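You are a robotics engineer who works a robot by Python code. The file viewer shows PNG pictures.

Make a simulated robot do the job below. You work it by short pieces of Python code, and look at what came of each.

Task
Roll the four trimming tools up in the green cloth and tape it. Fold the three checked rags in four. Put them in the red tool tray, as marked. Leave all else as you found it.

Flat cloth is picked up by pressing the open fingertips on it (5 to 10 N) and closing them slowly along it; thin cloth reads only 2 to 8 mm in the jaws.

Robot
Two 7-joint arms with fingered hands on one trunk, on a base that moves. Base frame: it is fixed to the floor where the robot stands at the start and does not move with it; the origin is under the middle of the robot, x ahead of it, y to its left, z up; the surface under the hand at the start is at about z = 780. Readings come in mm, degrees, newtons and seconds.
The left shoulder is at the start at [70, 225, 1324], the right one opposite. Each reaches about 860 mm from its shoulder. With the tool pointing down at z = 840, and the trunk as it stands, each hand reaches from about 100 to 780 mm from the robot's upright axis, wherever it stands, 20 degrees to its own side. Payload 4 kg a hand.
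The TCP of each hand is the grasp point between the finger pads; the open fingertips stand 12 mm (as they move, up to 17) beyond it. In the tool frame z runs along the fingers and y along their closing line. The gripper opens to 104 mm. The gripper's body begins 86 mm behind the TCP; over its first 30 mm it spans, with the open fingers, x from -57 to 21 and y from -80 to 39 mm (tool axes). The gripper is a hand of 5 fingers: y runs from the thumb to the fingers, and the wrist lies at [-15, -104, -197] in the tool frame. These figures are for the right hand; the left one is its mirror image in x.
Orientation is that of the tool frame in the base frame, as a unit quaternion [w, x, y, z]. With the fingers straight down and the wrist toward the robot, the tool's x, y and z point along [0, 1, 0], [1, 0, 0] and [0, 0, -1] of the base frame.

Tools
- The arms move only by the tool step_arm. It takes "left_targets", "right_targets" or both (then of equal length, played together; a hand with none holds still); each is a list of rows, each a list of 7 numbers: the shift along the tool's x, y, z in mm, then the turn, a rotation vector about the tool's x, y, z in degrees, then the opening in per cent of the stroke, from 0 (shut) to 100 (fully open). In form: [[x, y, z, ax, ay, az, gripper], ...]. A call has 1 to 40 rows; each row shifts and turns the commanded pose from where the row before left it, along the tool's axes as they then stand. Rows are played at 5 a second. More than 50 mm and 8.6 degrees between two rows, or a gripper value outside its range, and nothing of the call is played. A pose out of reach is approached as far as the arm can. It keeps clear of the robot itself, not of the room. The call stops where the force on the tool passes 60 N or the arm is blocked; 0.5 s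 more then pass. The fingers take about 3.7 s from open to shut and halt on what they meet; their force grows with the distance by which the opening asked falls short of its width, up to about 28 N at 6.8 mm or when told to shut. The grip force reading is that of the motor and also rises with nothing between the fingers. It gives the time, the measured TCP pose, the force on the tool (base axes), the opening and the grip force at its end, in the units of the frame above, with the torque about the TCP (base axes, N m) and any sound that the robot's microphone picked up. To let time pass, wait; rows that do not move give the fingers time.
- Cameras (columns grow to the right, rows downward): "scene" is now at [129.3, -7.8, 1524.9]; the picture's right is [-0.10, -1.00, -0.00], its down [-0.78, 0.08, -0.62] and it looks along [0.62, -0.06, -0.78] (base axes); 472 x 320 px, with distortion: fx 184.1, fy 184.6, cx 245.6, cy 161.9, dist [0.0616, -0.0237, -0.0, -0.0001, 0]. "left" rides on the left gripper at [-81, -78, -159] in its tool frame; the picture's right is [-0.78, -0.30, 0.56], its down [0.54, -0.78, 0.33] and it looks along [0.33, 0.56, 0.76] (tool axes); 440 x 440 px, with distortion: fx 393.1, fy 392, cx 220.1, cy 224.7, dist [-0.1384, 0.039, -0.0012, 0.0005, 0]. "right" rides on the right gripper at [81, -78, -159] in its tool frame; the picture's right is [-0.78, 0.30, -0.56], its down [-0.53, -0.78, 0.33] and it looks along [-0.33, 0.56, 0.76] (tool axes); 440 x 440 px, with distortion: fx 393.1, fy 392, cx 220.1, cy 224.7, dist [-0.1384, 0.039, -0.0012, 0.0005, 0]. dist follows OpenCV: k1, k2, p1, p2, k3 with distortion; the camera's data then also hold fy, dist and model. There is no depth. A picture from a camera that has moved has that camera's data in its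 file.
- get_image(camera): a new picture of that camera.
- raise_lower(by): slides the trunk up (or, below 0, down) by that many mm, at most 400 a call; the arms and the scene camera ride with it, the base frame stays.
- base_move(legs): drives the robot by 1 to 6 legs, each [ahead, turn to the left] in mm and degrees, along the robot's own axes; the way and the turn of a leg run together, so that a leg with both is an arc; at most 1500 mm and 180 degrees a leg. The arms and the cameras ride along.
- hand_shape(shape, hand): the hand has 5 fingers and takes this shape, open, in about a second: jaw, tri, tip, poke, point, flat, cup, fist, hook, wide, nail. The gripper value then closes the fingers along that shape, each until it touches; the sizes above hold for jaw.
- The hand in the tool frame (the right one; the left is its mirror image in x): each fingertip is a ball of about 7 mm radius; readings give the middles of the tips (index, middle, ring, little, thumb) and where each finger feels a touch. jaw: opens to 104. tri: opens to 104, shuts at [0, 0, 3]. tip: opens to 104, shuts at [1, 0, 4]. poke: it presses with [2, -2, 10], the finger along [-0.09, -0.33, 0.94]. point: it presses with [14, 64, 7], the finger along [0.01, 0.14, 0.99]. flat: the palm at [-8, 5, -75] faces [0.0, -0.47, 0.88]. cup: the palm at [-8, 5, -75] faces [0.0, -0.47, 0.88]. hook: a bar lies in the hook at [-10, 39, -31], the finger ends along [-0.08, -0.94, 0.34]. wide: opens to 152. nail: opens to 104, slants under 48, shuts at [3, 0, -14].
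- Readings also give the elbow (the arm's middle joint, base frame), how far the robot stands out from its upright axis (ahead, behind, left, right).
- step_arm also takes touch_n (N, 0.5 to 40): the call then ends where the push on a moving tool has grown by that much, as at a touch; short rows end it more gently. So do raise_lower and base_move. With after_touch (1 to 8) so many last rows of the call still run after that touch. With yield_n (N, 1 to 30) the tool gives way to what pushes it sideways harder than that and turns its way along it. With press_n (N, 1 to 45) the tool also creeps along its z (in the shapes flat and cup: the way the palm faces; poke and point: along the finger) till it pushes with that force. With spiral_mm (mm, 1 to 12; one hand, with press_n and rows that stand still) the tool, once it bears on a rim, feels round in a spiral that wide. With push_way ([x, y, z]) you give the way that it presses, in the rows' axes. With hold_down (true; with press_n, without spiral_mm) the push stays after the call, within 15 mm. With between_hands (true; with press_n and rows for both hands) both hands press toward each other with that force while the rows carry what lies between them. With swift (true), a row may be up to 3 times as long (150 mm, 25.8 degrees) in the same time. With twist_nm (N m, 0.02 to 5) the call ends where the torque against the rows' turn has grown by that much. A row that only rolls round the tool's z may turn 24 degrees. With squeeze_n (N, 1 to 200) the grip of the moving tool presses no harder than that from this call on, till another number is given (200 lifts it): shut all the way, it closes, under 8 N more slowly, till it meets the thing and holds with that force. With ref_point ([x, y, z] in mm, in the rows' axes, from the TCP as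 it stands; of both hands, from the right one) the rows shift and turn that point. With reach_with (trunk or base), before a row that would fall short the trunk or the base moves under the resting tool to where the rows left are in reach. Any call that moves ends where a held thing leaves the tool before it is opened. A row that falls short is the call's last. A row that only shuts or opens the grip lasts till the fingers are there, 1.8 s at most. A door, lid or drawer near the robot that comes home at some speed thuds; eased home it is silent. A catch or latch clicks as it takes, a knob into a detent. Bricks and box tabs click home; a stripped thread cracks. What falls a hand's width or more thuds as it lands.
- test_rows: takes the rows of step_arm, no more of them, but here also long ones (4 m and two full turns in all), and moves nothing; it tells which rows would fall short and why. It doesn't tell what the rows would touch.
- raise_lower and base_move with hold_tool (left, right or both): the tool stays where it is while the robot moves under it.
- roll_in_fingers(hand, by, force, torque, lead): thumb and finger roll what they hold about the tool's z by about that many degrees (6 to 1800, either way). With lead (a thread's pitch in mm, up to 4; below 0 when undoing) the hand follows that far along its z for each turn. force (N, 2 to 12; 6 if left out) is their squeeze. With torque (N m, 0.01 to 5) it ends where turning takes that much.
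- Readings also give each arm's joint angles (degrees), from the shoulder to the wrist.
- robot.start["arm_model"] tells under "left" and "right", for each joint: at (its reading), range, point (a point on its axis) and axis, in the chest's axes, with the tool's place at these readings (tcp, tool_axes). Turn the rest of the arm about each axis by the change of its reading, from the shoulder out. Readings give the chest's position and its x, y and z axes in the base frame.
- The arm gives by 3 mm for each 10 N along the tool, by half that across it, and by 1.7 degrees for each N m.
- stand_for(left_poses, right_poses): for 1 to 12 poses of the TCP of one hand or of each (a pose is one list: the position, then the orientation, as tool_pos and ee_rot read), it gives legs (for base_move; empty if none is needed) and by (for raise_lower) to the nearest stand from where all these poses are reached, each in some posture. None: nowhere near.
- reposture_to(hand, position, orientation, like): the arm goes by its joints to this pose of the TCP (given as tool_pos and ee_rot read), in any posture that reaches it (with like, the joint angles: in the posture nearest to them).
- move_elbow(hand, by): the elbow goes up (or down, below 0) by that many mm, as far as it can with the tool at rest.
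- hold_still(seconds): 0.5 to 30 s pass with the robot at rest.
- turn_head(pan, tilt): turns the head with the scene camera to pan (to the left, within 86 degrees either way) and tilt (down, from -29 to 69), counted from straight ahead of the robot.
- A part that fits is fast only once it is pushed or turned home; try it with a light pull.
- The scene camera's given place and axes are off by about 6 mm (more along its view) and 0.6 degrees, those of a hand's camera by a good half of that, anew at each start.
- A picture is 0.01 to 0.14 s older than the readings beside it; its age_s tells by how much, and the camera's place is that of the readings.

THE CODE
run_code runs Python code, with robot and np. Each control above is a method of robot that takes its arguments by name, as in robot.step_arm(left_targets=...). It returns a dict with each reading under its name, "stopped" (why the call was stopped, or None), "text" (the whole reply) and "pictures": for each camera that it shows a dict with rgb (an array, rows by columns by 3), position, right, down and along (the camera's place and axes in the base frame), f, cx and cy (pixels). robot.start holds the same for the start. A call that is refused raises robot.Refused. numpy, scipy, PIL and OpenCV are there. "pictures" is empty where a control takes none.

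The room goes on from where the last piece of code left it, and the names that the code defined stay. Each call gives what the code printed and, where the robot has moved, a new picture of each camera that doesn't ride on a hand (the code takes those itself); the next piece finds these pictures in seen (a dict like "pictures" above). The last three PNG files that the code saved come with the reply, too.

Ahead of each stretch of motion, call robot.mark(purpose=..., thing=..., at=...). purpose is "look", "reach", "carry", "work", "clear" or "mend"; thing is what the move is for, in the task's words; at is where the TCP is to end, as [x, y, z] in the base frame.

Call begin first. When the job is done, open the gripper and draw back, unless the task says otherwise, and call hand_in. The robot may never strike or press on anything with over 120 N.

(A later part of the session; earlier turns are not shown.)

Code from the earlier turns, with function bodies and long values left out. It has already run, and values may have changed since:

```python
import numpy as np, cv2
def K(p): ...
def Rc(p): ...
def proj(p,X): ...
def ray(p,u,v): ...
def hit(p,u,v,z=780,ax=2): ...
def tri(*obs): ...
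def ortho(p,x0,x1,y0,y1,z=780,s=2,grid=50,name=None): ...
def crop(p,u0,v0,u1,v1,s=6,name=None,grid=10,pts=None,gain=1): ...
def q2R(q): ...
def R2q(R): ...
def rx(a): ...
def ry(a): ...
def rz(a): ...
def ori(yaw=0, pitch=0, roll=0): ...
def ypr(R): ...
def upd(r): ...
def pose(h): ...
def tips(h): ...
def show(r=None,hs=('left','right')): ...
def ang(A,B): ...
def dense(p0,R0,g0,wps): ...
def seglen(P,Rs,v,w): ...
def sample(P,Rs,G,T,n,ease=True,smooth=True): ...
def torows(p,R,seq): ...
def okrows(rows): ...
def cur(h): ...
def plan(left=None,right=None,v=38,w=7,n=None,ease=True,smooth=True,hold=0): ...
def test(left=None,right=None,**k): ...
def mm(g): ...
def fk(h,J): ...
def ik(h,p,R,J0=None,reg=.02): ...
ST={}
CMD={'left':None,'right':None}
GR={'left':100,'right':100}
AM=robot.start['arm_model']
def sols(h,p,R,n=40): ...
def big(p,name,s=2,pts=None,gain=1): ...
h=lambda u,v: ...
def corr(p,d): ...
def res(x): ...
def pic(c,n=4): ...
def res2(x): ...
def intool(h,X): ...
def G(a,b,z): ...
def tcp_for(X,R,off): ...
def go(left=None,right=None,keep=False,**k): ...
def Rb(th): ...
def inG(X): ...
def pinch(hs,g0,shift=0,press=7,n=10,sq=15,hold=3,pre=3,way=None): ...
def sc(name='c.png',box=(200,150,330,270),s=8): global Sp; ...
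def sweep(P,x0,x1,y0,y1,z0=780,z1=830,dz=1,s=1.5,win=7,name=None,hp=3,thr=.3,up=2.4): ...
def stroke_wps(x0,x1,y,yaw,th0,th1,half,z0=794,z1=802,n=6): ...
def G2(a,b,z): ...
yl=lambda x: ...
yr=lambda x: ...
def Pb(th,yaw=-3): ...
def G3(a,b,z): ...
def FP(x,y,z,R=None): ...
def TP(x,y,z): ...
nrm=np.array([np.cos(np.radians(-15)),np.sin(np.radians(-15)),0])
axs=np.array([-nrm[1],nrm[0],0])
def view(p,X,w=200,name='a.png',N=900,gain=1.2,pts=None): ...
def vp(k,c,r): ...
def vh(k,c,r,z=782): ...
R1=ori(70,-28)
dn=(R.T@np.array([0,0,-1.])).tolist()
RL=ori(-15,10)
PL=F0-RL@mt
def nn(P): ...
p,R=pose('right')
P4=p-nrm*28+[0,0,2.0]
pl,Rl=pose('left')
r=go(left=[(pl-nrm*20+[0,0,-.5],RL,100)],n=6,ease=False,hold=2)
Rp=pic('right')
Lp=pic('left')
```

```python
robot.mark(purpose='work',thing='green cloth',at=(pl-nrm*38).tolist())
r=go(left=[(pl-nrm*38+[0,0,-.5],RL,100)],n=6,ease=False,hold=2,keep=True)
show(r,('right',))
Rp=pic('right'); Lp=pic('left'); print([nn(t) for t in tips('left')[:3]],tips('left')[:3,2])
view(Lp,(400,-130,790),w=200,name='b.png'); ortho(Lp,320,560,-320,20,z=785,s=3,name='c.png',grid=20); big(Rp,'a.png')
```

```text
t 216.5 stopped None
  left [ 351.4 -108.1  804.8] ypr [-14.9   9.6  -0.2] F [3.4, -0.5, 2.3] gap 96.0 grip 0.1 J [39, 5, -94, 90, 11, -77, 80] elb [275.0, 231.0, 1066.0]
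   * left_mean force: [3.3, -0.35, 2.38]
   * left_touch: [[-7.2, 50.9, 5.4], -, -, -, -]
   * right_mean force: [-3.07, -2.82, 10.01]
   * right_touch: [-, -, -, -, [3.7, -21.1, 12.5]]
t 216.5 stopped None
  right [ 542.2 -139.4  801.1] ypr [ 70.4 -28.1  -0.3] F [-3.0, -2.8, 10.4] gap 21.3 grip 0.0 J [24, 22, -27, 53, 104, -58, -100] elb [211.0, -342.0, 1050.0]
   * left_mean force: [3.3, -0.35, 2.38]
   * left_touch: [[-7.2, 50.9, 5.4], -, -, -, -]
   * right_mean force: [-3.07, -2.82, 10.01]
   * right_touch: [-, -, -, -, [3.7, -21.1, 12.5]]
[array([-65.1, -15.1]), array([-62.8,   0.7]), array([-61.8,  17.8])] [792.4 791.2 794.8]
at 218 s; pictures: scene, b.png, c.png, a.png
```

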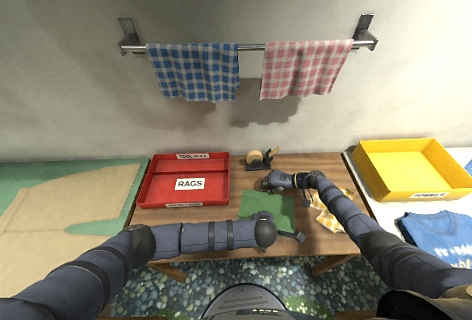

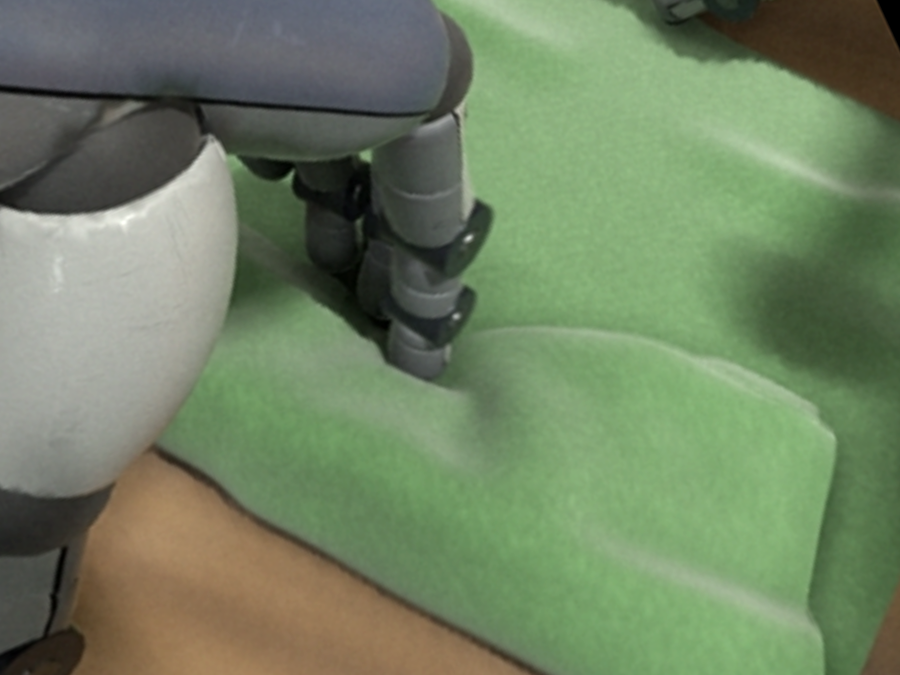

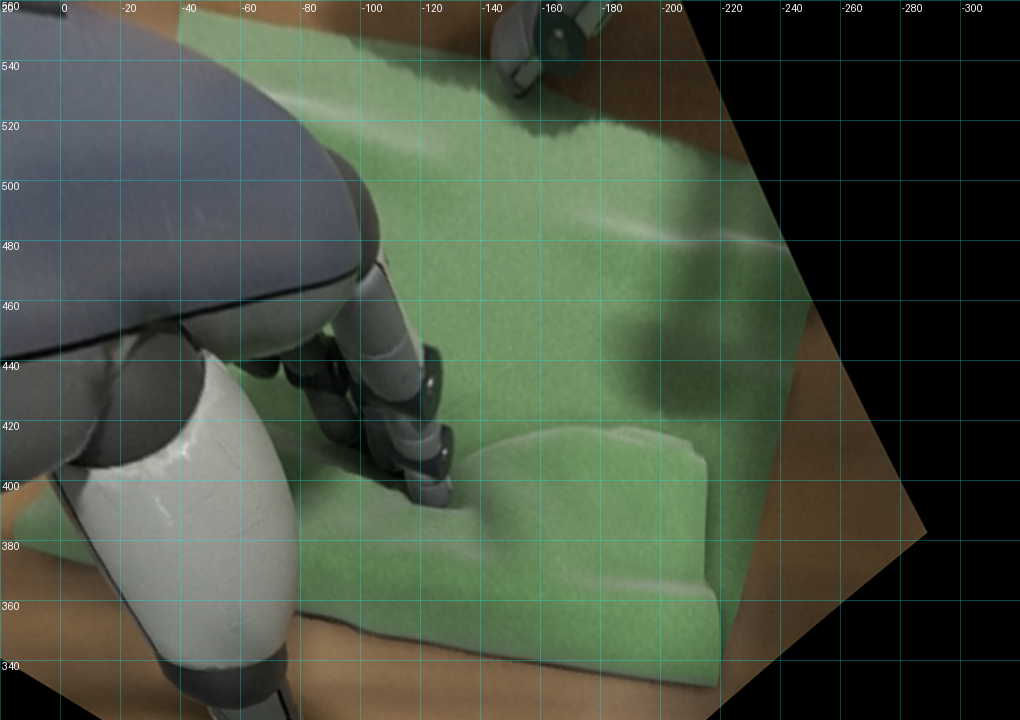

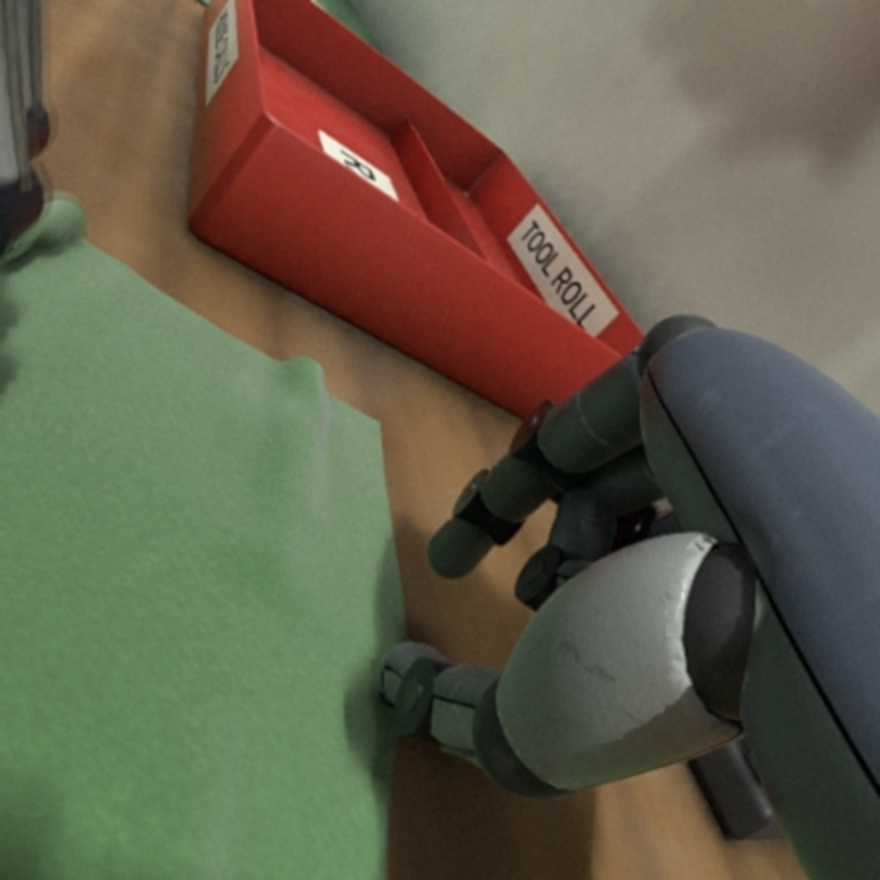

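```python
robot.mark(purpose='work',thing='green cloth',at=(pl-nrm*50).tolist())
r=go(left=[(pl-nrm*50+[0,0,-1.5],RL,100)],n=5,ease=False,hold=2,keep=True)
show(r,('right',))
Rp=pic('right'); Lp=pic('left'); print([nn(t) for t in tips('left')[:3]],tips('left')[:3,2])
view(Lp,(390,-130,790),w=200,name='b.png'); ortho(Lp,320,560,-320,20,z=785,s=3,name='c.png',grid=20); big(Rp,'a.png')
```

```text
t 219.4 stopped None
  left [ 339.4 -104.7  802.8] ypr [-15.   10.2  -0.3] F [1.2, -0.2, 1.1] gap 96.3 grip 0.0 J [38, 5, -94, 91, 11, -78, 80] elb [271.0, 235.0, 1062.0]
   * left_mean force: [1.01, -0.26, 0.88]
   * right_mean force: [-2.89, -2.54, 9.94]
   * right_touch: [-, -, -, -, [4.7, -21.3, 12.1]]
t 219.4 stopped None
  right [ 542.2 -139.2  801.1] ypr [ 70.3 -28.1  -0.2] F [-2.9, -2.5, 9.8] gap 22.0 grip 0.1 J [24, 22, -27, 53, 104, -58, -100] elb [211.0, -342.0, 1050.0]
   * left_mean force: [1.01, -0.26, 0.88]
   * right_mean force: [-2.89, -2.54, 9.94]
   * right_touch: [-, -, -, -, [4.7, -21.3, 12.1]]
[array([-74.7, -15.8]), array([-75.4,   0.9]), array([-74.4,  18. ])] [789.2 788.6 792.1]
at 221 s; pictures: scene, b.png, c.png, a.png
```

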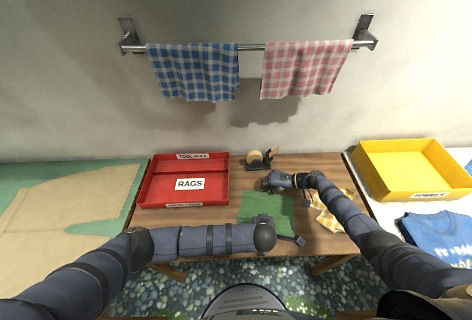

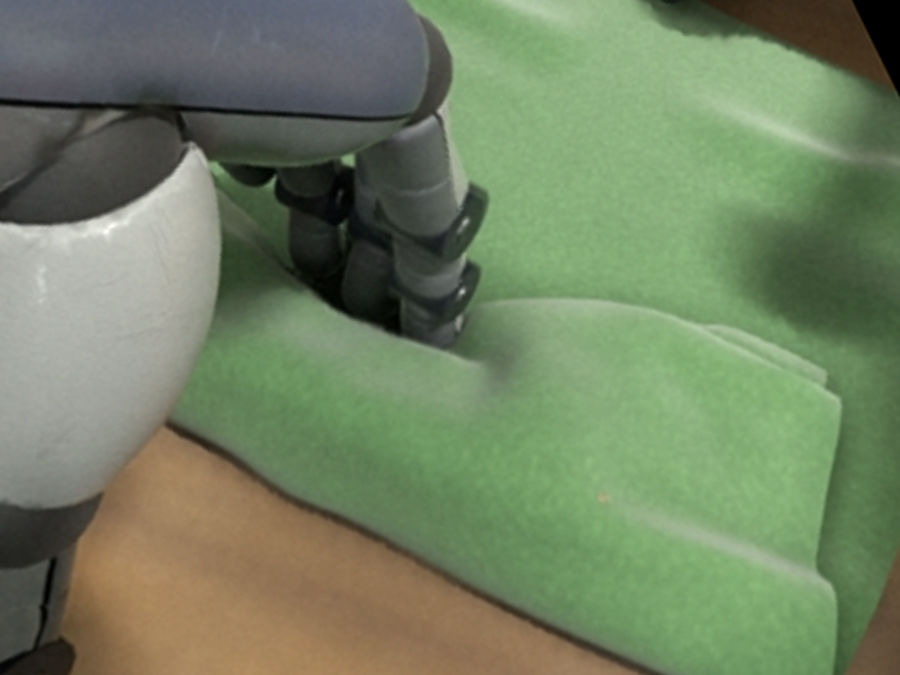

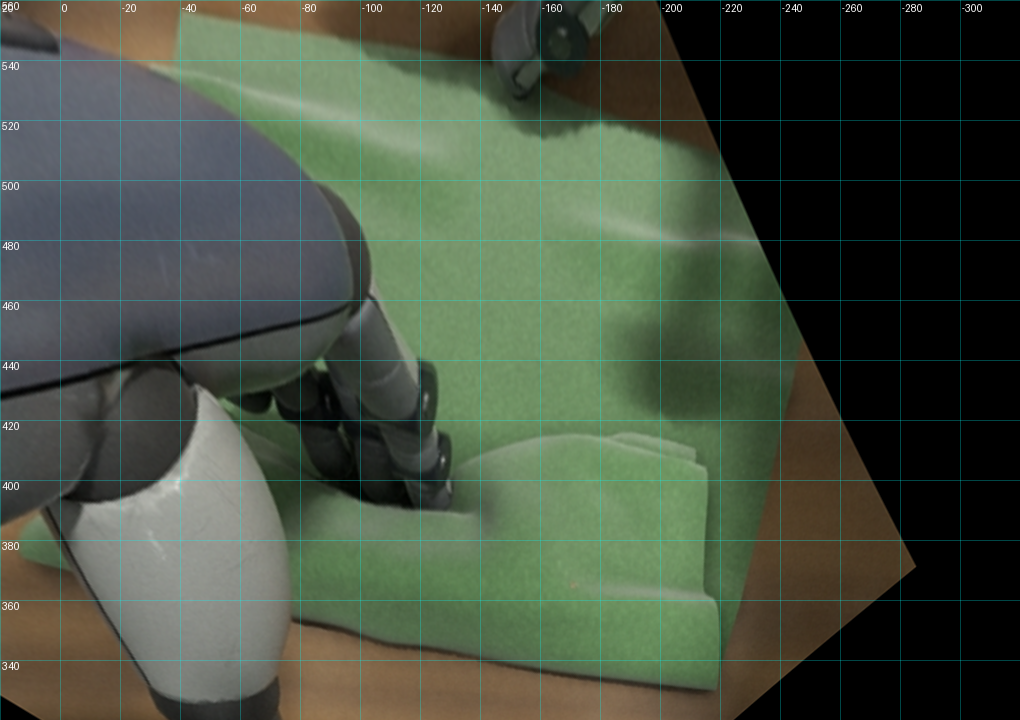

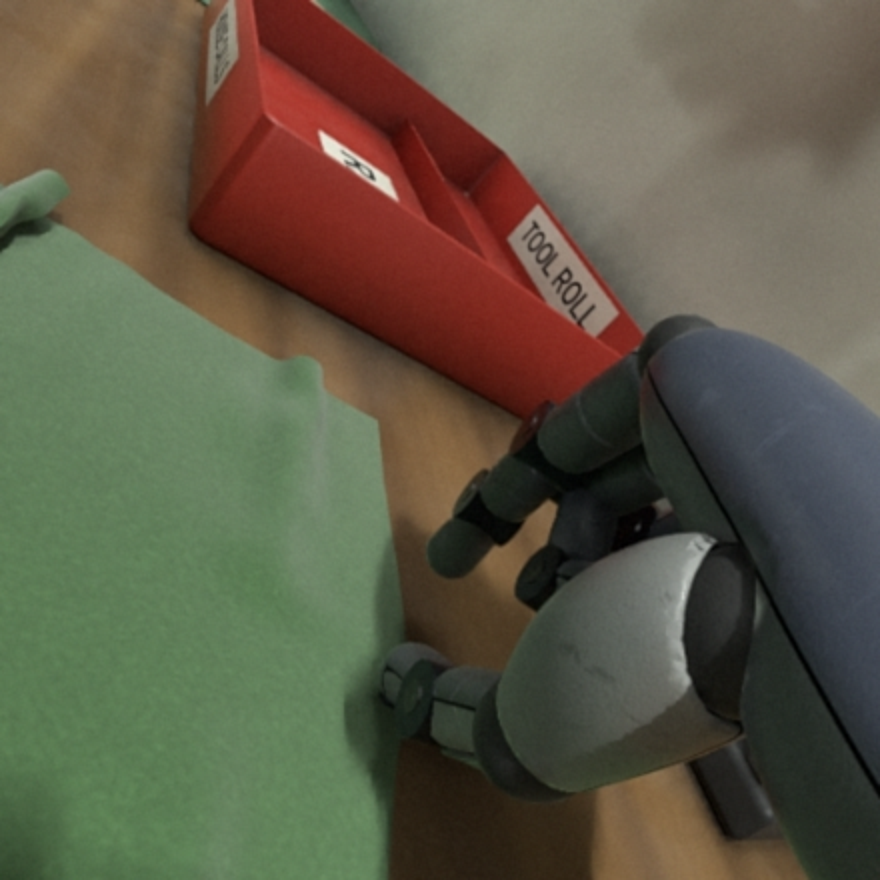

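```python
MTl=np.array([11.1,100.6,-14.1]); TTl=np.array([-45.9,53.6,-46.6])
H0=np.array([366,-106,807.])
for yw in(-15,-30,-45,-60):
  for pt in(-30,-36):
    Rf=ori(yw,pt); out=[]
    J=None
    for d in(0,60,120,180):
        P=H0+[0,0,7]+nrm*(8+d)-Rf@MTl
        J,e=ik('left',P,Rf,J); out.append((np.round(J).astype(int).tolist(),round(e,1)))
    P=H0+[0,0,7]+nrm*8-Rf@MTl
    print(yw,pt,P.round(),'wrist',(P+Rf@np.array([15,-104,-197])).round(),'cam',(P+Rf@np.array([-81,-78,-159])).round(),out[0],out[-1])
print(AM['left']['range'])
print(ST.get('reach') or [k for k in ST])
```

```text
-15 -30 [294. -98. 751.] wrist [115. -35. 870.] cam [ 131. -138.  850.] ([27, 2, -121, 77, -42, -86, 117], np.float64(0.0)) ([37, -8, -113, 53, -33, -62, 120], np.float64(0.0))
-15 -36 [ 300. -100.  743.] wrist [111. -34. 842.] cam [ 128. -138.  826.] ([26, -1, -125, 69, -45, -88, 124], np.float64(0.0)) ([35, -12, -119, 42, -38, -63, 129], np.float64(0.0))
-30 -30 [299. -78. 751.] wrist [143.  30. 870.] cam [131. -74. 850.] ([32, 11, -123, 85, -49, -72, 116], np.float64(0.0)) ([43, 1, -116, 61, -41, -50, 123], np.float64(0.0))
-30 -36 [305. -81. 743.] wrist [139.  32. 842.] cam [129. -73. 826.] ([32, 7, -129, 77, -53, -76, 124], np.float64(0.0)) ([41, -3, -123, 52, -48, -54, 135], np.float64(0.0))
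-45 -30 [309. -59. 751.] wrist [187.  85. 870.] cam [148. -13. 850.] ([39, 18, -126, 87, -57, -57, 120], np.float64(0.0)) ([48, 6, -121, 61, -57, -36, 136], np.float64(0.0))
-45 -36 [314. -64. 743.] wrist [183.  88. 842.] cam [146. -11. 826.] ([40, 13, -134, 80, -61, -65, 131], np.float64(0.0)) ([48, 1, -131, 52, -63, -45, 151], np.float64(0.0))
-60 -30 [324. -44. 751.] wrist [243. 127. 870.] cam [180.  43. 850.] ([50, 18, -137, 86, -68, -47, 134], np.float64(0.0)) ([55, 4, -134, 53, -86, -32, 171], np.float64(0.1))
-60 -36 [328. -50. 743.] wrist [241. 130. 842.] cam [179.  45. 826.] ([51, 11, -146, 78, -70, -59, 145], np.float64(0.0)) ([50, 3, -130, 47, -90, -38, 171], np.float64(8.1))
[[-66.0, 170.0], [-23.0, 147.0], [-147.0, 147.0], [2.0, 144.0], [-164.0, 164.0], [-115.0, 115.0], [-172.0, 172.0]]
['stopped', 'text', 'time', 'left_tool_pos', 'left_ee_rot', 'left_force', 'left_wrist_torque', 'left_finger_gap', 'left_grip_force', 'left_shape', 'left_fingertips', 'left_joint angles', 'left_elbow', 'right_tool_pos', 'right_ee_rot', 'right_force', 'right_wrist_torque', 'right_finger_gap', 'right_grip_force', 'right_shape', 'right_fingertips', 'right_joint angles', 'right_elbow', 'trunk travel left (down, up)', 'robot x, y, heading', 'stands out', 'chest position', 'chest axes', 'head pan, tilt', 'arm_model', "left joints allow a turn about the tool's z of", "right joints allow a turn about the tool's z of", 'left_touch', 'stopped in row 7 (left hand)', 'left_mean force', 'right_mean force', 'right_touch', 'stopped in row 4 (left hand)', 'stopped in row 9 (right hand)', 'stopped in row 1 (left hand)', 'stopped in row 5 (right hand)', 'stopped in row 9 (left hand)', 'stopped in row 5 (left hand)', 'right_still pressing with']
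at 221 s; pictures: none, as the robot has not moved
```

```python
print(ST['stands out'])
p,R=pose('right'); pl,Rl=pose('left')
robot.mark(purpose='clear',thing='green cloth',at=[345,-95,875])
wr=[(p+[0,0,22],R1,20),((500,-230,860),ori(76,-33),20),((450,-305,870),ori(80,-36),20)]
wl=[(pl+nrm*3+[0,0,14],RL,100),(pl+nrm*3+[0,0,40],ori(-20,2),100),((335,-85,865),ori(-32,-18),100)]
test(left=wl,right=wr)
r=go(left=wl,right=wr,v=30)
Rp=pic('right'); Lp=pic('left'); Sp=pic('scene')
view(Rp,(375,-170,790),w=200,name='a.png'); view(Lp,(390,-120,790),w=260,name='b.png')
```

```text
[590.0, 270.0, 310.0, 420.0]
9 rows: every row is in reach
left fingertips at the last pose, as now bent (base frame): [[377.0, -118.0, 879.0], [390.0, -105.0, 880.0], [397.0, -91.0, 884.0], [400.0, -72.0, 901.0], [288.0, -55.0, 846.0]]
right fingertips at the last pose, as now bent (base frame): [[451.0, -289.0, 870.0], [452.0, -337.0, 899.0], [466.0, -347.0, 904.0], [477.0, -353.0, 909.0], [446.0, -317.0, 851.0]]
t 223.8 stopped None
  left [335.4 -85.7 864.5] ypr [-32.2 -17.9   0.1] F [0.7, 1.9, 0.9] gap 97.7 grip 0.0 J [41, 18, -107, 111, -22, -71, 86] elb [274.0, 310.0, 1079.0]
  right [ 448.5 -305.2  863.4] ypr [ 79.8 -35.8   0.3] F [-1.5, -1.6, -1.6] gap 21.9 grip 0.0 J [14, 41, -17, 57, 120, -85, -110] elb [152.0, -437.0, 1085.0]
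at 225 s; pictures: scene, a.png, b.png
```

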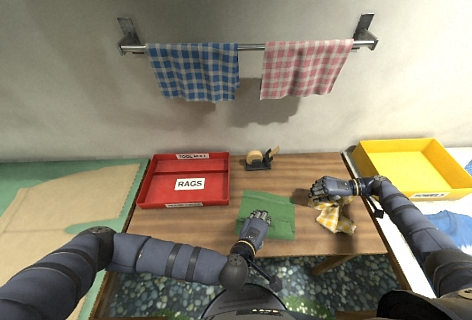

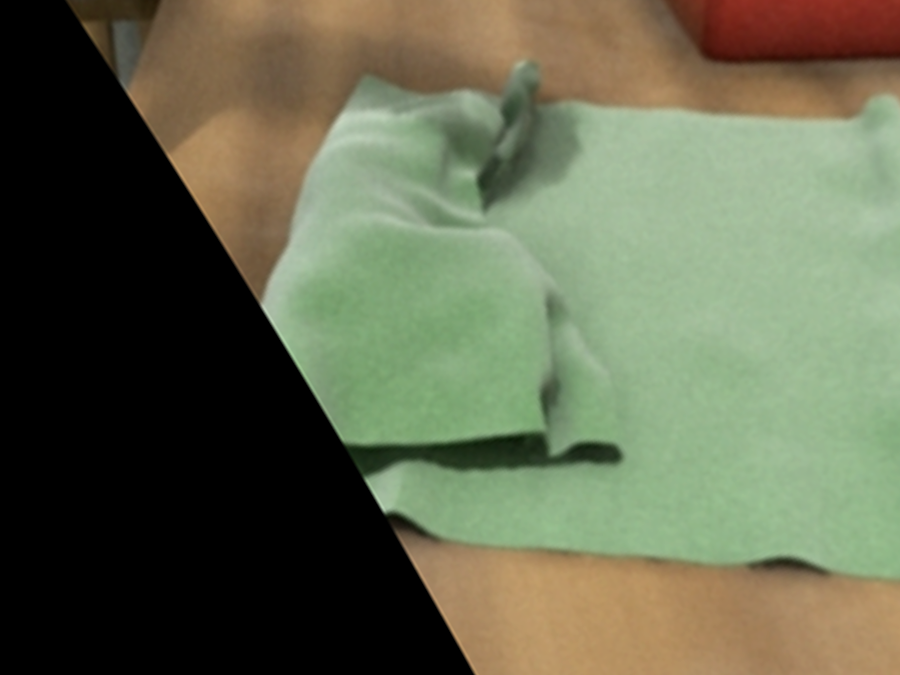

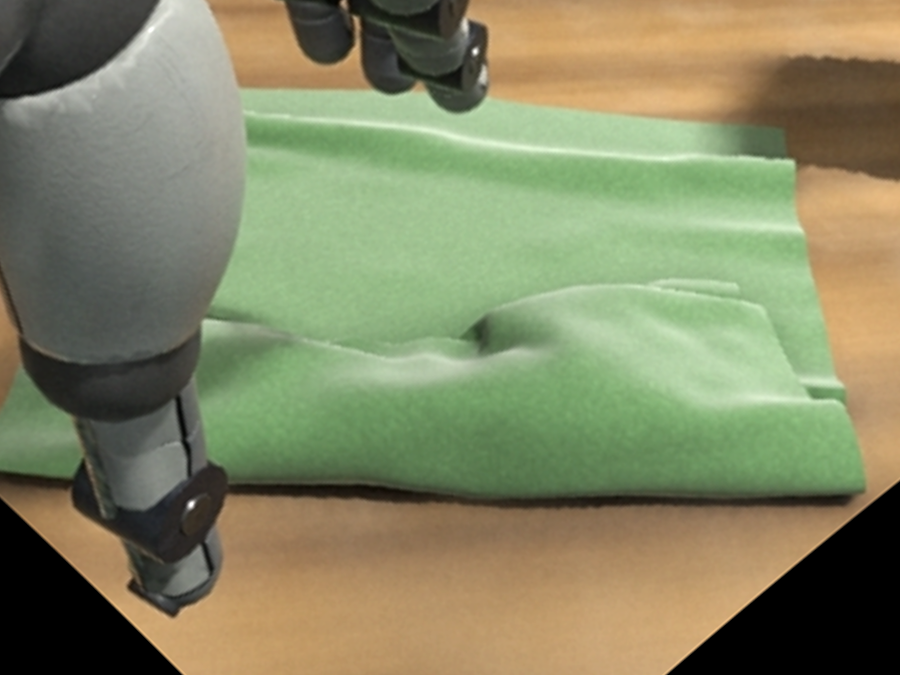

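```python
view(Rp,(370,-115,795),w=110,name='a.png'); view(Lp,(372,-120,795),w=130,name='b.png'); ortho(Lp,300,580,-300,40,z=783,s=2.8,name='c.png',grid=20)
```

```text
at 225 s; pictures: a.png, b.png, c.png
```

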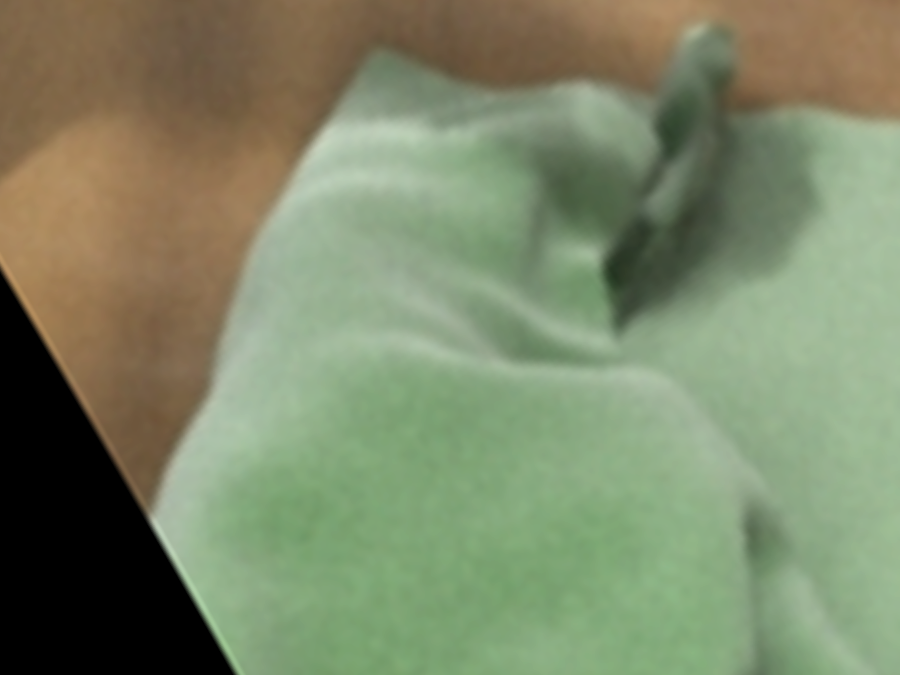

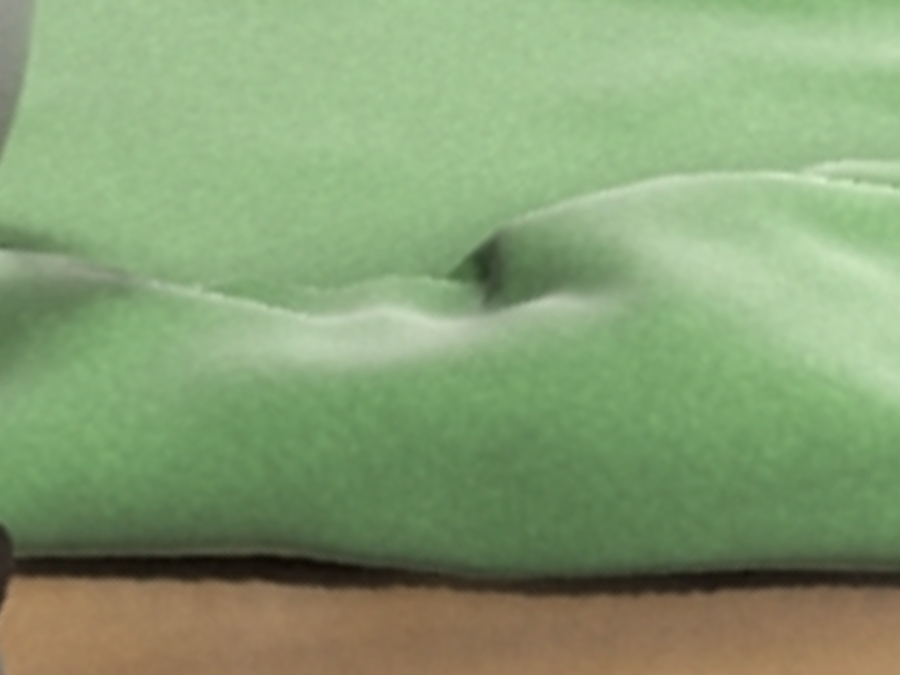

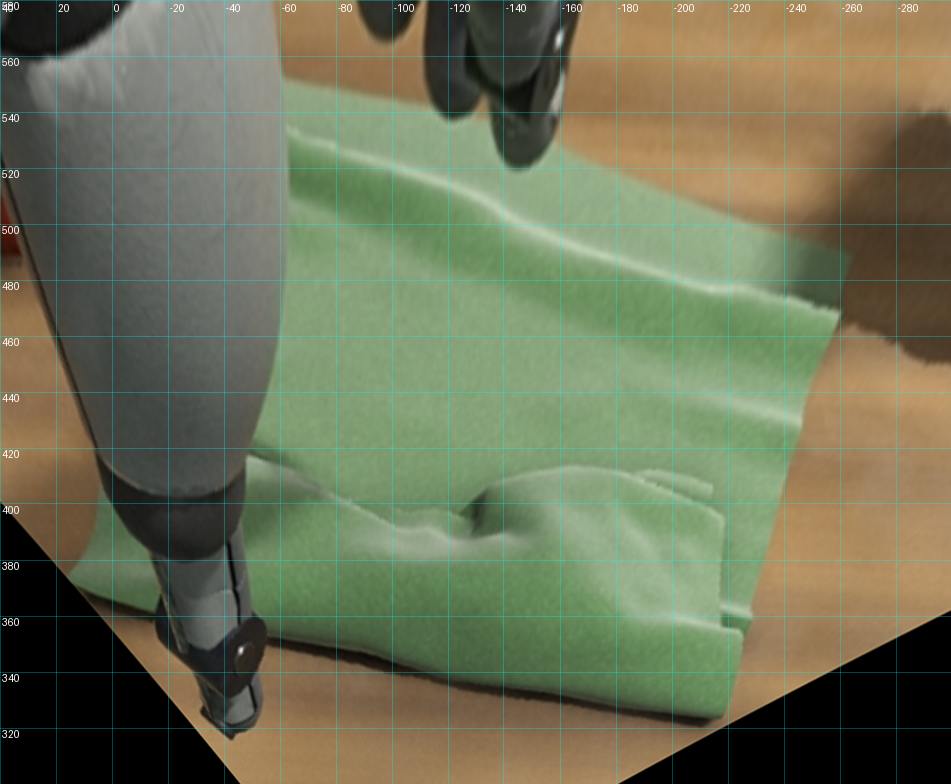

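```python
print(tri(vp('a',490,355),vp('b',560,298)))
print(tri(vp('a',480,285),vp('b',380,312)))
print(tri(vp('a',620,352),vp('b',455,275)))
print(tri(vp('a',390,335),vp('b',620,330)))
robot.mark(purpose='reach',thing='green cloth',at=[305,-85,760])
r=upd(robot.hand_shape(shape='flat',hand='left')); GR['left']=100; CMD['left']=None
show(r,('left',)); print(ST['left_fingertips']); print(tips('left'))
Rp=pic('right'); big(Rp,'a.png')
```

```text
(array([ 372.2, -135.7,  801.4]), [1.0, 1.0])
(array([ 374.2, -110.3,  799.7]), [0.0, 0.0])
(array([ 388.4, -123.1,  794.2]), [2.2, 2.2])
(array([ 360. , -141.1,  806.6]), [1.3, 1.3])
t 226.5 stopped None
  left [335.5 -85.8 864.5] ypr [-32.2 -17.9   0.1] F [0.9, 1.8, 1.0] gap 0.0 grip 0.0 J [41, 18, -107, 111, -22, -71, 86] elb [274.0, 310.0, 1079.0]
[[-11.2, 92.9, -20.0], [10.0, 101.6, -14.6], [32.2, 94.8, -22.0], [53.6, 72.9, -32.8], [-46.5, 51.9, -45.2]]
[[ 399.1 -139.1  912.1]
 [ 418.8 -126.4  909.7]
 [ 423.2 -103.   914.6]
 [ 414.2  -72.   918.2]
 [ 340.8 -144.1  923.4]]
at 227 s; pictures: scene, a.png
```

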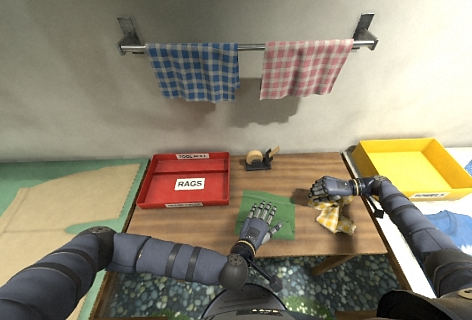

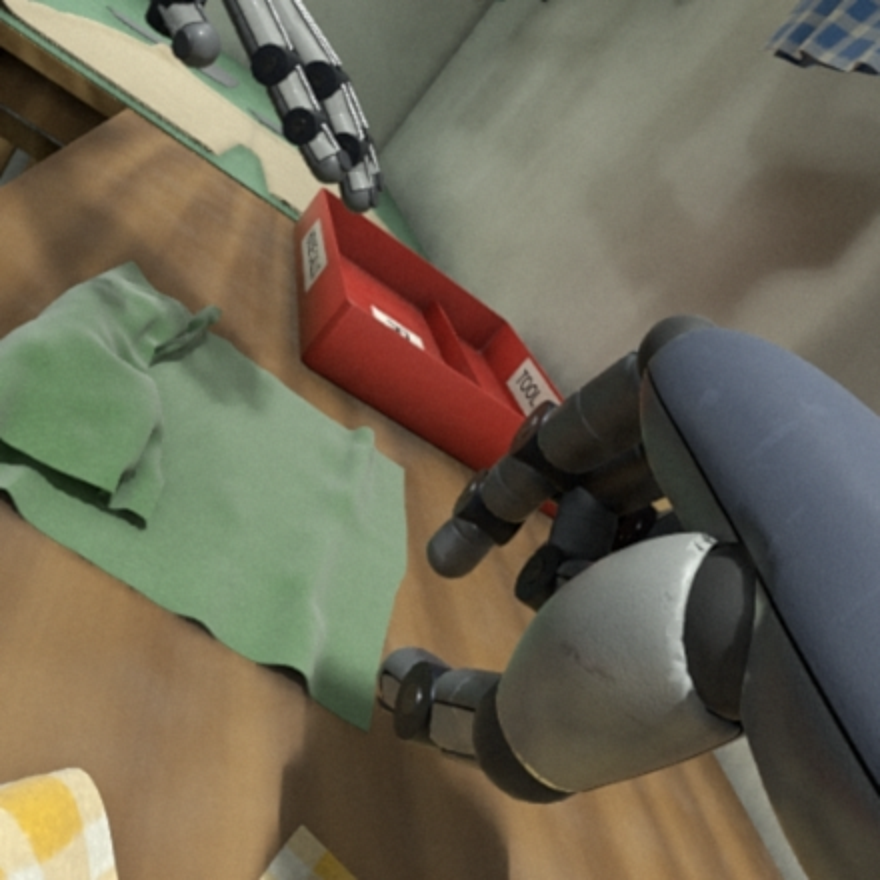

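```python
MTl=np.array(ST['left_fingertips'][1]); Rf=ori(-28,-34)
H0=np.array([362,-112,807.])
def flatP(d,z,R=None,lat=-15):
    R=Rf if R is None else R
    X=H0+nrm*d+axs*lat; X[2]=z; return X-R@MTl
wl=[(flatP(0,850),Rf,100),(flatP(8,820),Rf,100),(flatP(20,812.5),Rf,100),(flatP(55,806),Rf,100)]
test(left=wl)
print([w[0].round() for w in wl])
```

```text
7 rows: every row is in reach
left fingertips at the last pose, as now bent (base frame): [[392.0, -154.0, 806.0], [410.0, -140.0, 806.0], [413.0, -116.0, 809.0], [401.0, -86.0, 806.0], [334.0, -162.0, 804.0]]
[array([ 286., -100.,  781.]), array([ 294., -102.,  751.]), array([ 306., -105.,  744.]), array([ 339., -114.,  737.])]
at 227 s; pictures: scene
```

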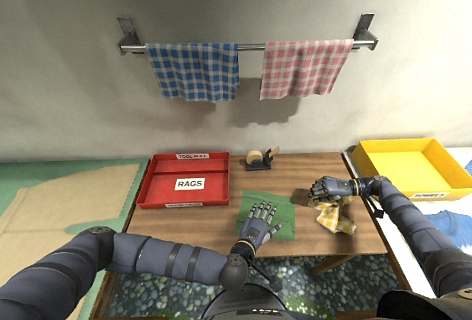

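```python
robot.mark(purpose='reach',thing='green cloth',at=flatP(8,820).tolist())
r=go(left=wl[:2],v=30,quiet=True)
robot.mark(purpose='work',thing='green cloth',at=flatP(55,806).tolist())
r=go(left=wl[2:],n=8,keep=True,ease=False,hold=1)
print(tips('left'))
Rp=pic('right'); Lp=pic('left')
view(Rp,(390,-150,795),w=170,name='a.png'); view(Lp,(380,-120,795),w=240,name='b.png')
```

```text
t 230.4 stopped None
  left [ 339.2 -112.8  737.4] ypr [-28.1 -34.1  -0.1] F [-1.0, 2.6, -0.8] gap 0.0 grip 0.1 J [26, 6, -113, 71, -57, -65, 118] elb [209.0, 242.0, 1025.0]
[[ 391.9 -154.5  811.5]
 [ 411.9 -139.7  812.7]
 [ 414.  -116.6  812.1]
 [ 402.1  -84.9  805.9]
 [ 336.7 -157.9  806.7]]
at 230 s; pictures: scene, a.png, b.png
```

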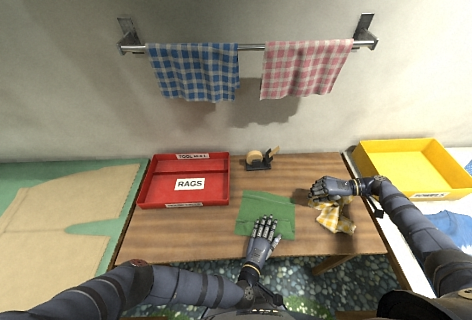

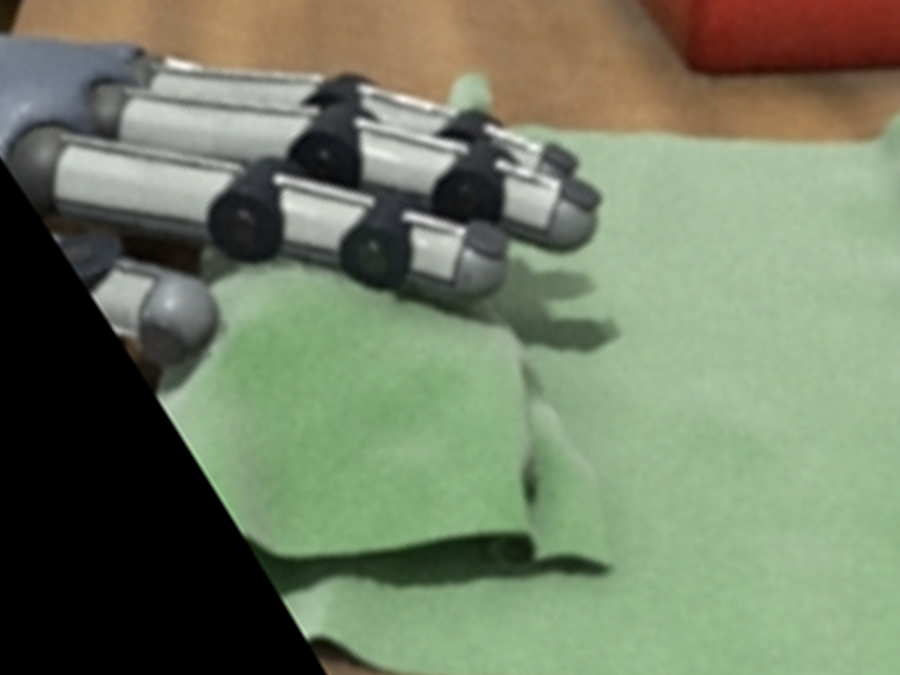

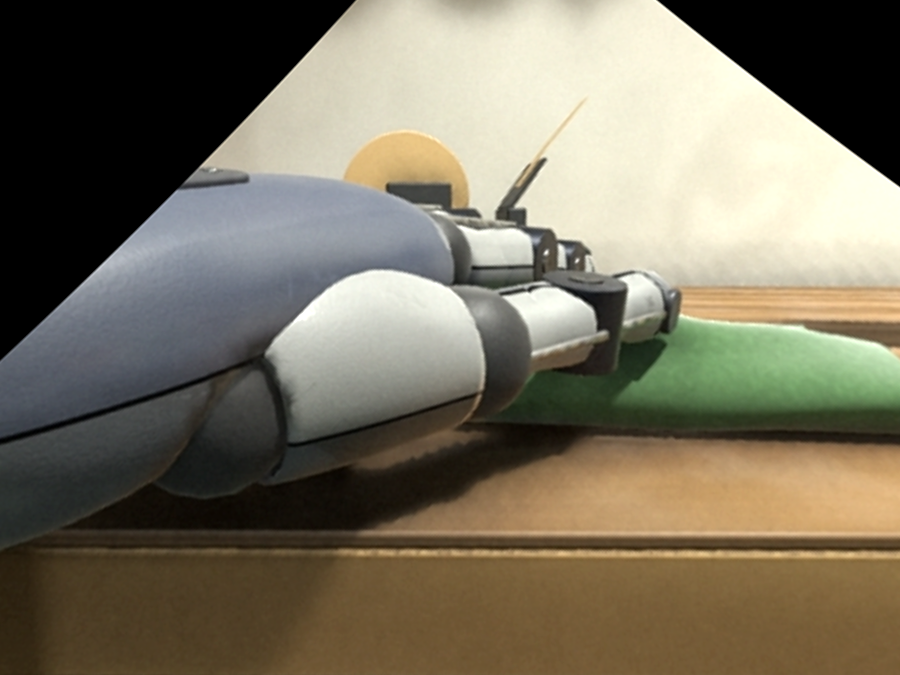

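```python
print(r['text'])
print(ST['left_fingertips'], MTl)
view(Rp,(370,-130,805),w=110,name='a.png'); view(Lp,(330,-130,795),w=130,name='b.png'); big(Lp,'c.png')
```

```text
time: 230.4
left_tool_pos: [339.2, -112.8, 737.4]
left_ee_rot: [0.252, 0.82, 0.491, 0.15]
left_force: [-1.0, 2.6, -0.8]
left_wrist_torque: [-0.45, -0.2, -0.1]
left_finger_gap: 0.0
left_grip_force: 0.1
left_shape: flat
left_fingertips: [[-11.9, 96.3, -24.2], [10.5, 105.8, -19.3], [31.9, 98.0, -23.9], [54.2, 73.4, -33.1], [-41.0, 54.7, -46.6]]
left_joint angles: [26.2, 6.2, -113.3, 70.8, -56.9, -65.1, 118.3]
left_elbow: [209.0, 242.0, 1025.0]
right_tool_pos: [448.6, -305.1, 863.3]
right_ee_rot: [0.025, 0.084, 0.948, 0.306]
right_force: [-1.4, -1.2, -1.1]
right_wrist_torque: [0.2, -0.06, -0.33]
right_finger_gap: 21.9
right_grip_force: 0.0
right_shape: tip
right_fingertips: [[-0.1, 16.7, 3.6], [-9.5, -4.2, -47.0], [-26.1, -7.6, -54.7], [-37.1, -8.0, -62.0], [0.0, -19.2, 2.7]]
right_joint angles: [14.4, 40.9, -16.6, 56.9, 120.0, -84.8, -109.8]
right_elbow: [152.0, -437.0, 1084.0]
left joints allow a turn about the tool's z of: [110.0, -60.0]
trunk travel left (down, up): [-820.0, 120.0]
robot x, y, heading: [-2.6, 0.3, 0.1]
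stands out: [500.0, 270.0, 320.0, 560.0]
chest position: [0.1, -0.2, 1324.9]
chest axes: [[1.0, 0.0, -0.0001], [0.0, 1.0, 0.0002], [0.0001, -0.0002, 1.0]]
head pan, tilt: [-5.5, 51.4]
[[-11.9, 96.3, -24.2], [10.5, 105.8, -19.3], [31.9, 98.0, -23.9], [54.2, 73.4, -33.1], [-41.0, 54.7, -46.6]] [ 10.  101.6 -14.6]
at 230 s; pictures: a.png, b.png, c.png
```

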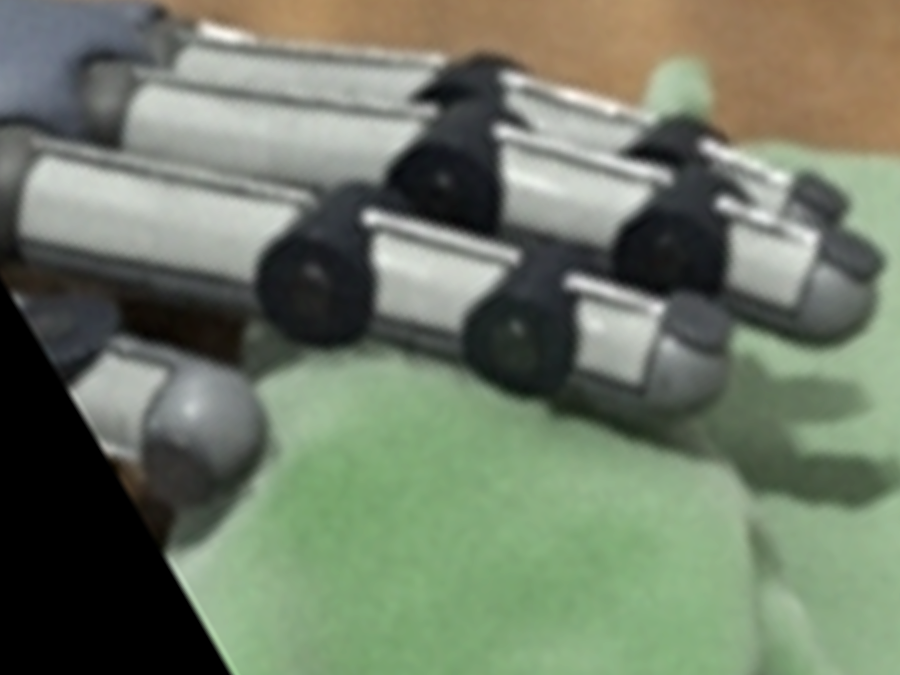

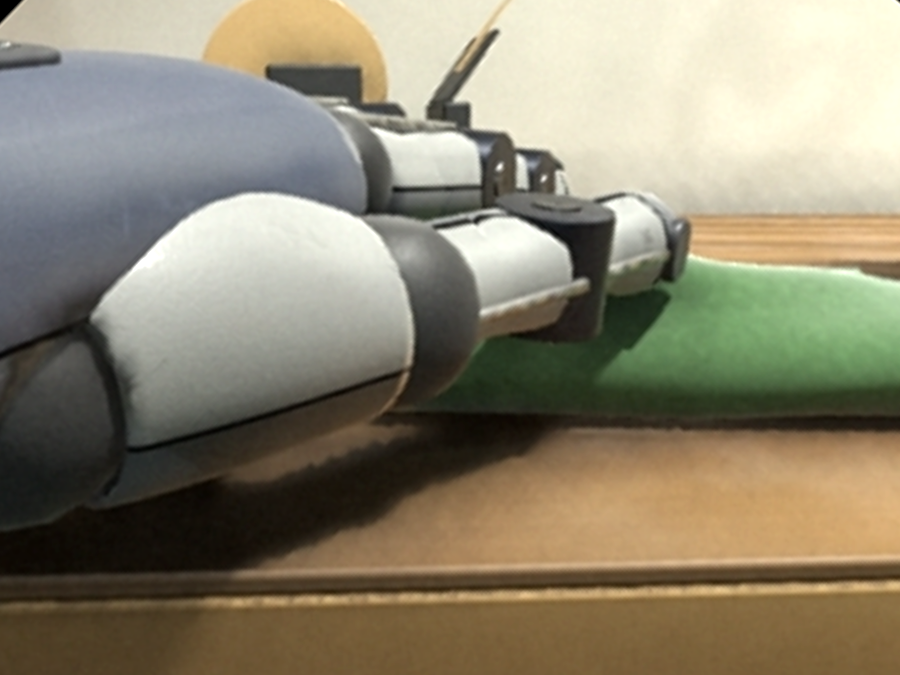

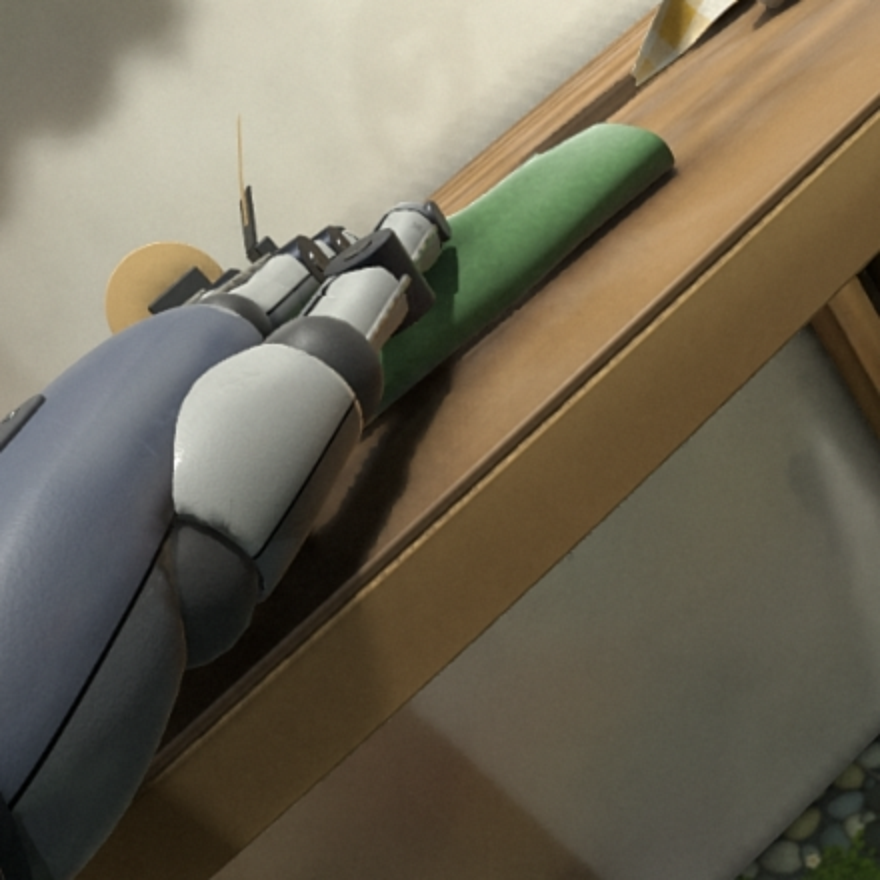

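```python
MTl=np.array(ST['left_fingertips'][1]); pl,Rl=pose('left')
piv=np.array([-5,72,-40.])  # about the middle joints of the fingers
def about(p,R,R2,d,pv=piv): return p+R@pv+d-R2@pv
Rf2=ori(-28,-32)
Pa=about(pl,Rl,Rf2,nrm*45+[0,0,-3])
robot.mark(purpose='work',thing='green cloth',at=Pa.tolist())
dnl=(Rl.T@np.array([0,0,-1.])).tolist()
r=go(left=[(pl+nrm*3+[0,0,-1.5],Rl,100),(Pa,Rf2,100)],n=10,ease=False,press_n=4,push_way=dnl)
print(tips('left'))
Rp=pic('right'); Lp=pic('left')
view(Rp,(400,-150,795),w=170,name='a.png'); view(Lp,(390,-130,795),w=200,name='b.png')
```

```text
t 232.9 stopped None
  left [ 379.8 -124.3  733.4] ypr [-27.6 -32.1  -0.7] F [-2.6, 3.1, 8.2] gap 0.0 grip 0.0 J [29, 4, -110, 66, -54, -59, 118] elb [222.0, 229.0, 1032.0]
   * left_touch: [-, -, -, -, [-23.2, 23.1, -64.4]]
[[ 435.2 -166.4  805.2]
 [ 455.1 -151.6  805.9]
 [ 457.2 -128.5  805.4]
 [ 444.9  -96.7  799.9]
 [ 383.9 -167.9  804.5]]
at 233 s; pictures: scene, a.png, b.png
```

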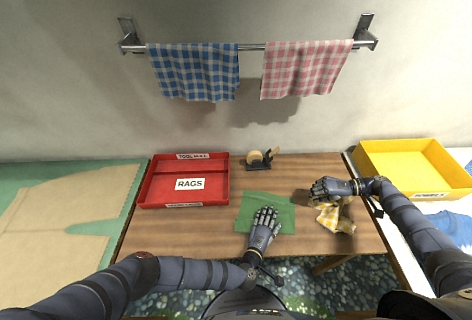

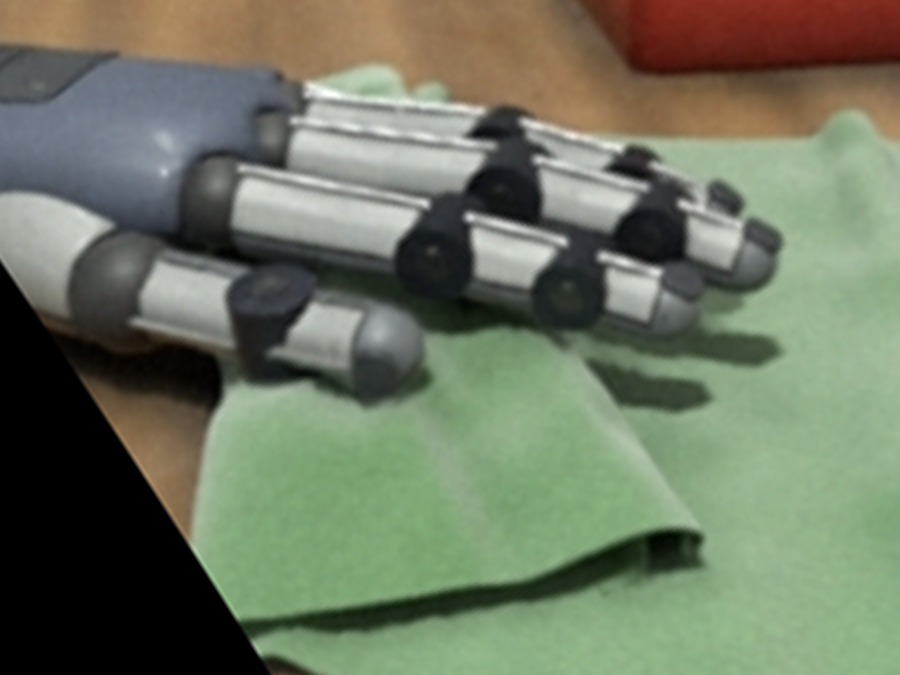

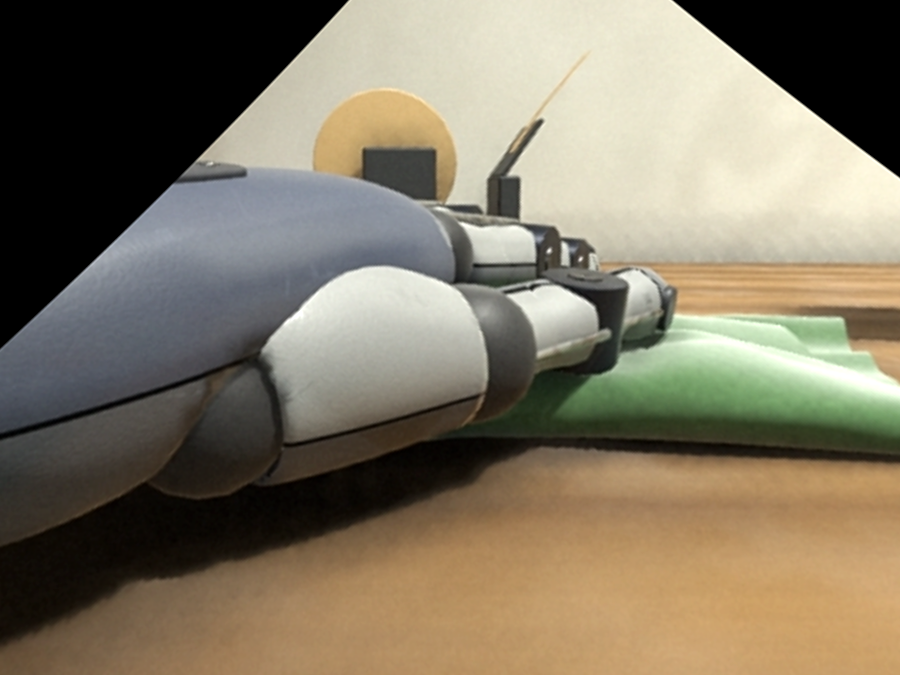

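```python
pl,Rl=pose('left'); X=pl+Rl@np.array([-23.2,23.1,-64.4]); print('touch',X,nn(X))
for nm,c,r_,z in[('near',225,385,792),('near',195,545,788),('far R',702,540,790),('far',640,445,790),('far',580,360,790),('crease',430,420,800)]:
    X=vh('a',c,r_,z); print(nm,X,nn(X))
for c,r_ in[(480,438),(600,441),(750,447),(890,456)]:
    X=vh('b',c,r_,784); print('nearL',X,nn(X))
Sp=pic('scene'); ortho(Sp,300,580,-300,40,z=790,s=2.8,name='c.png',grid=20); big(Rp,'a.png')
```

```text
touch [ 356.3 -137.2  800.5] [-108.   -36.4]
near [ 357.1 -155.1  792. ] [-102.6  -53.5]
near [ 348.  -200.6  788. ] [-99.6 -99.8]
far R [ 427.1 -218.3  790. ] [-18.6 -96.4]
far [ 426.2 -187.8  790. ] [-27.3 -67.2]
far [ 424.3 -154.9  790. ] [-37.7 -35.9]
crease [ 388.7 -189.1  800. ] [-63.2 -78.1]
nearL [ 349.4 -133.5  784. ] [-115.6  -34.6]
nearL [ 346.6 -154.4  784. ] [-112.9  -55.5]
nearL [ 342.  -179.2  784. ] [-110.9  -80.7]
nearL [ 336.1 -200.4  784. ] [-111.1 -102.7]
at 233 s; pictures: c.png, a.png
```

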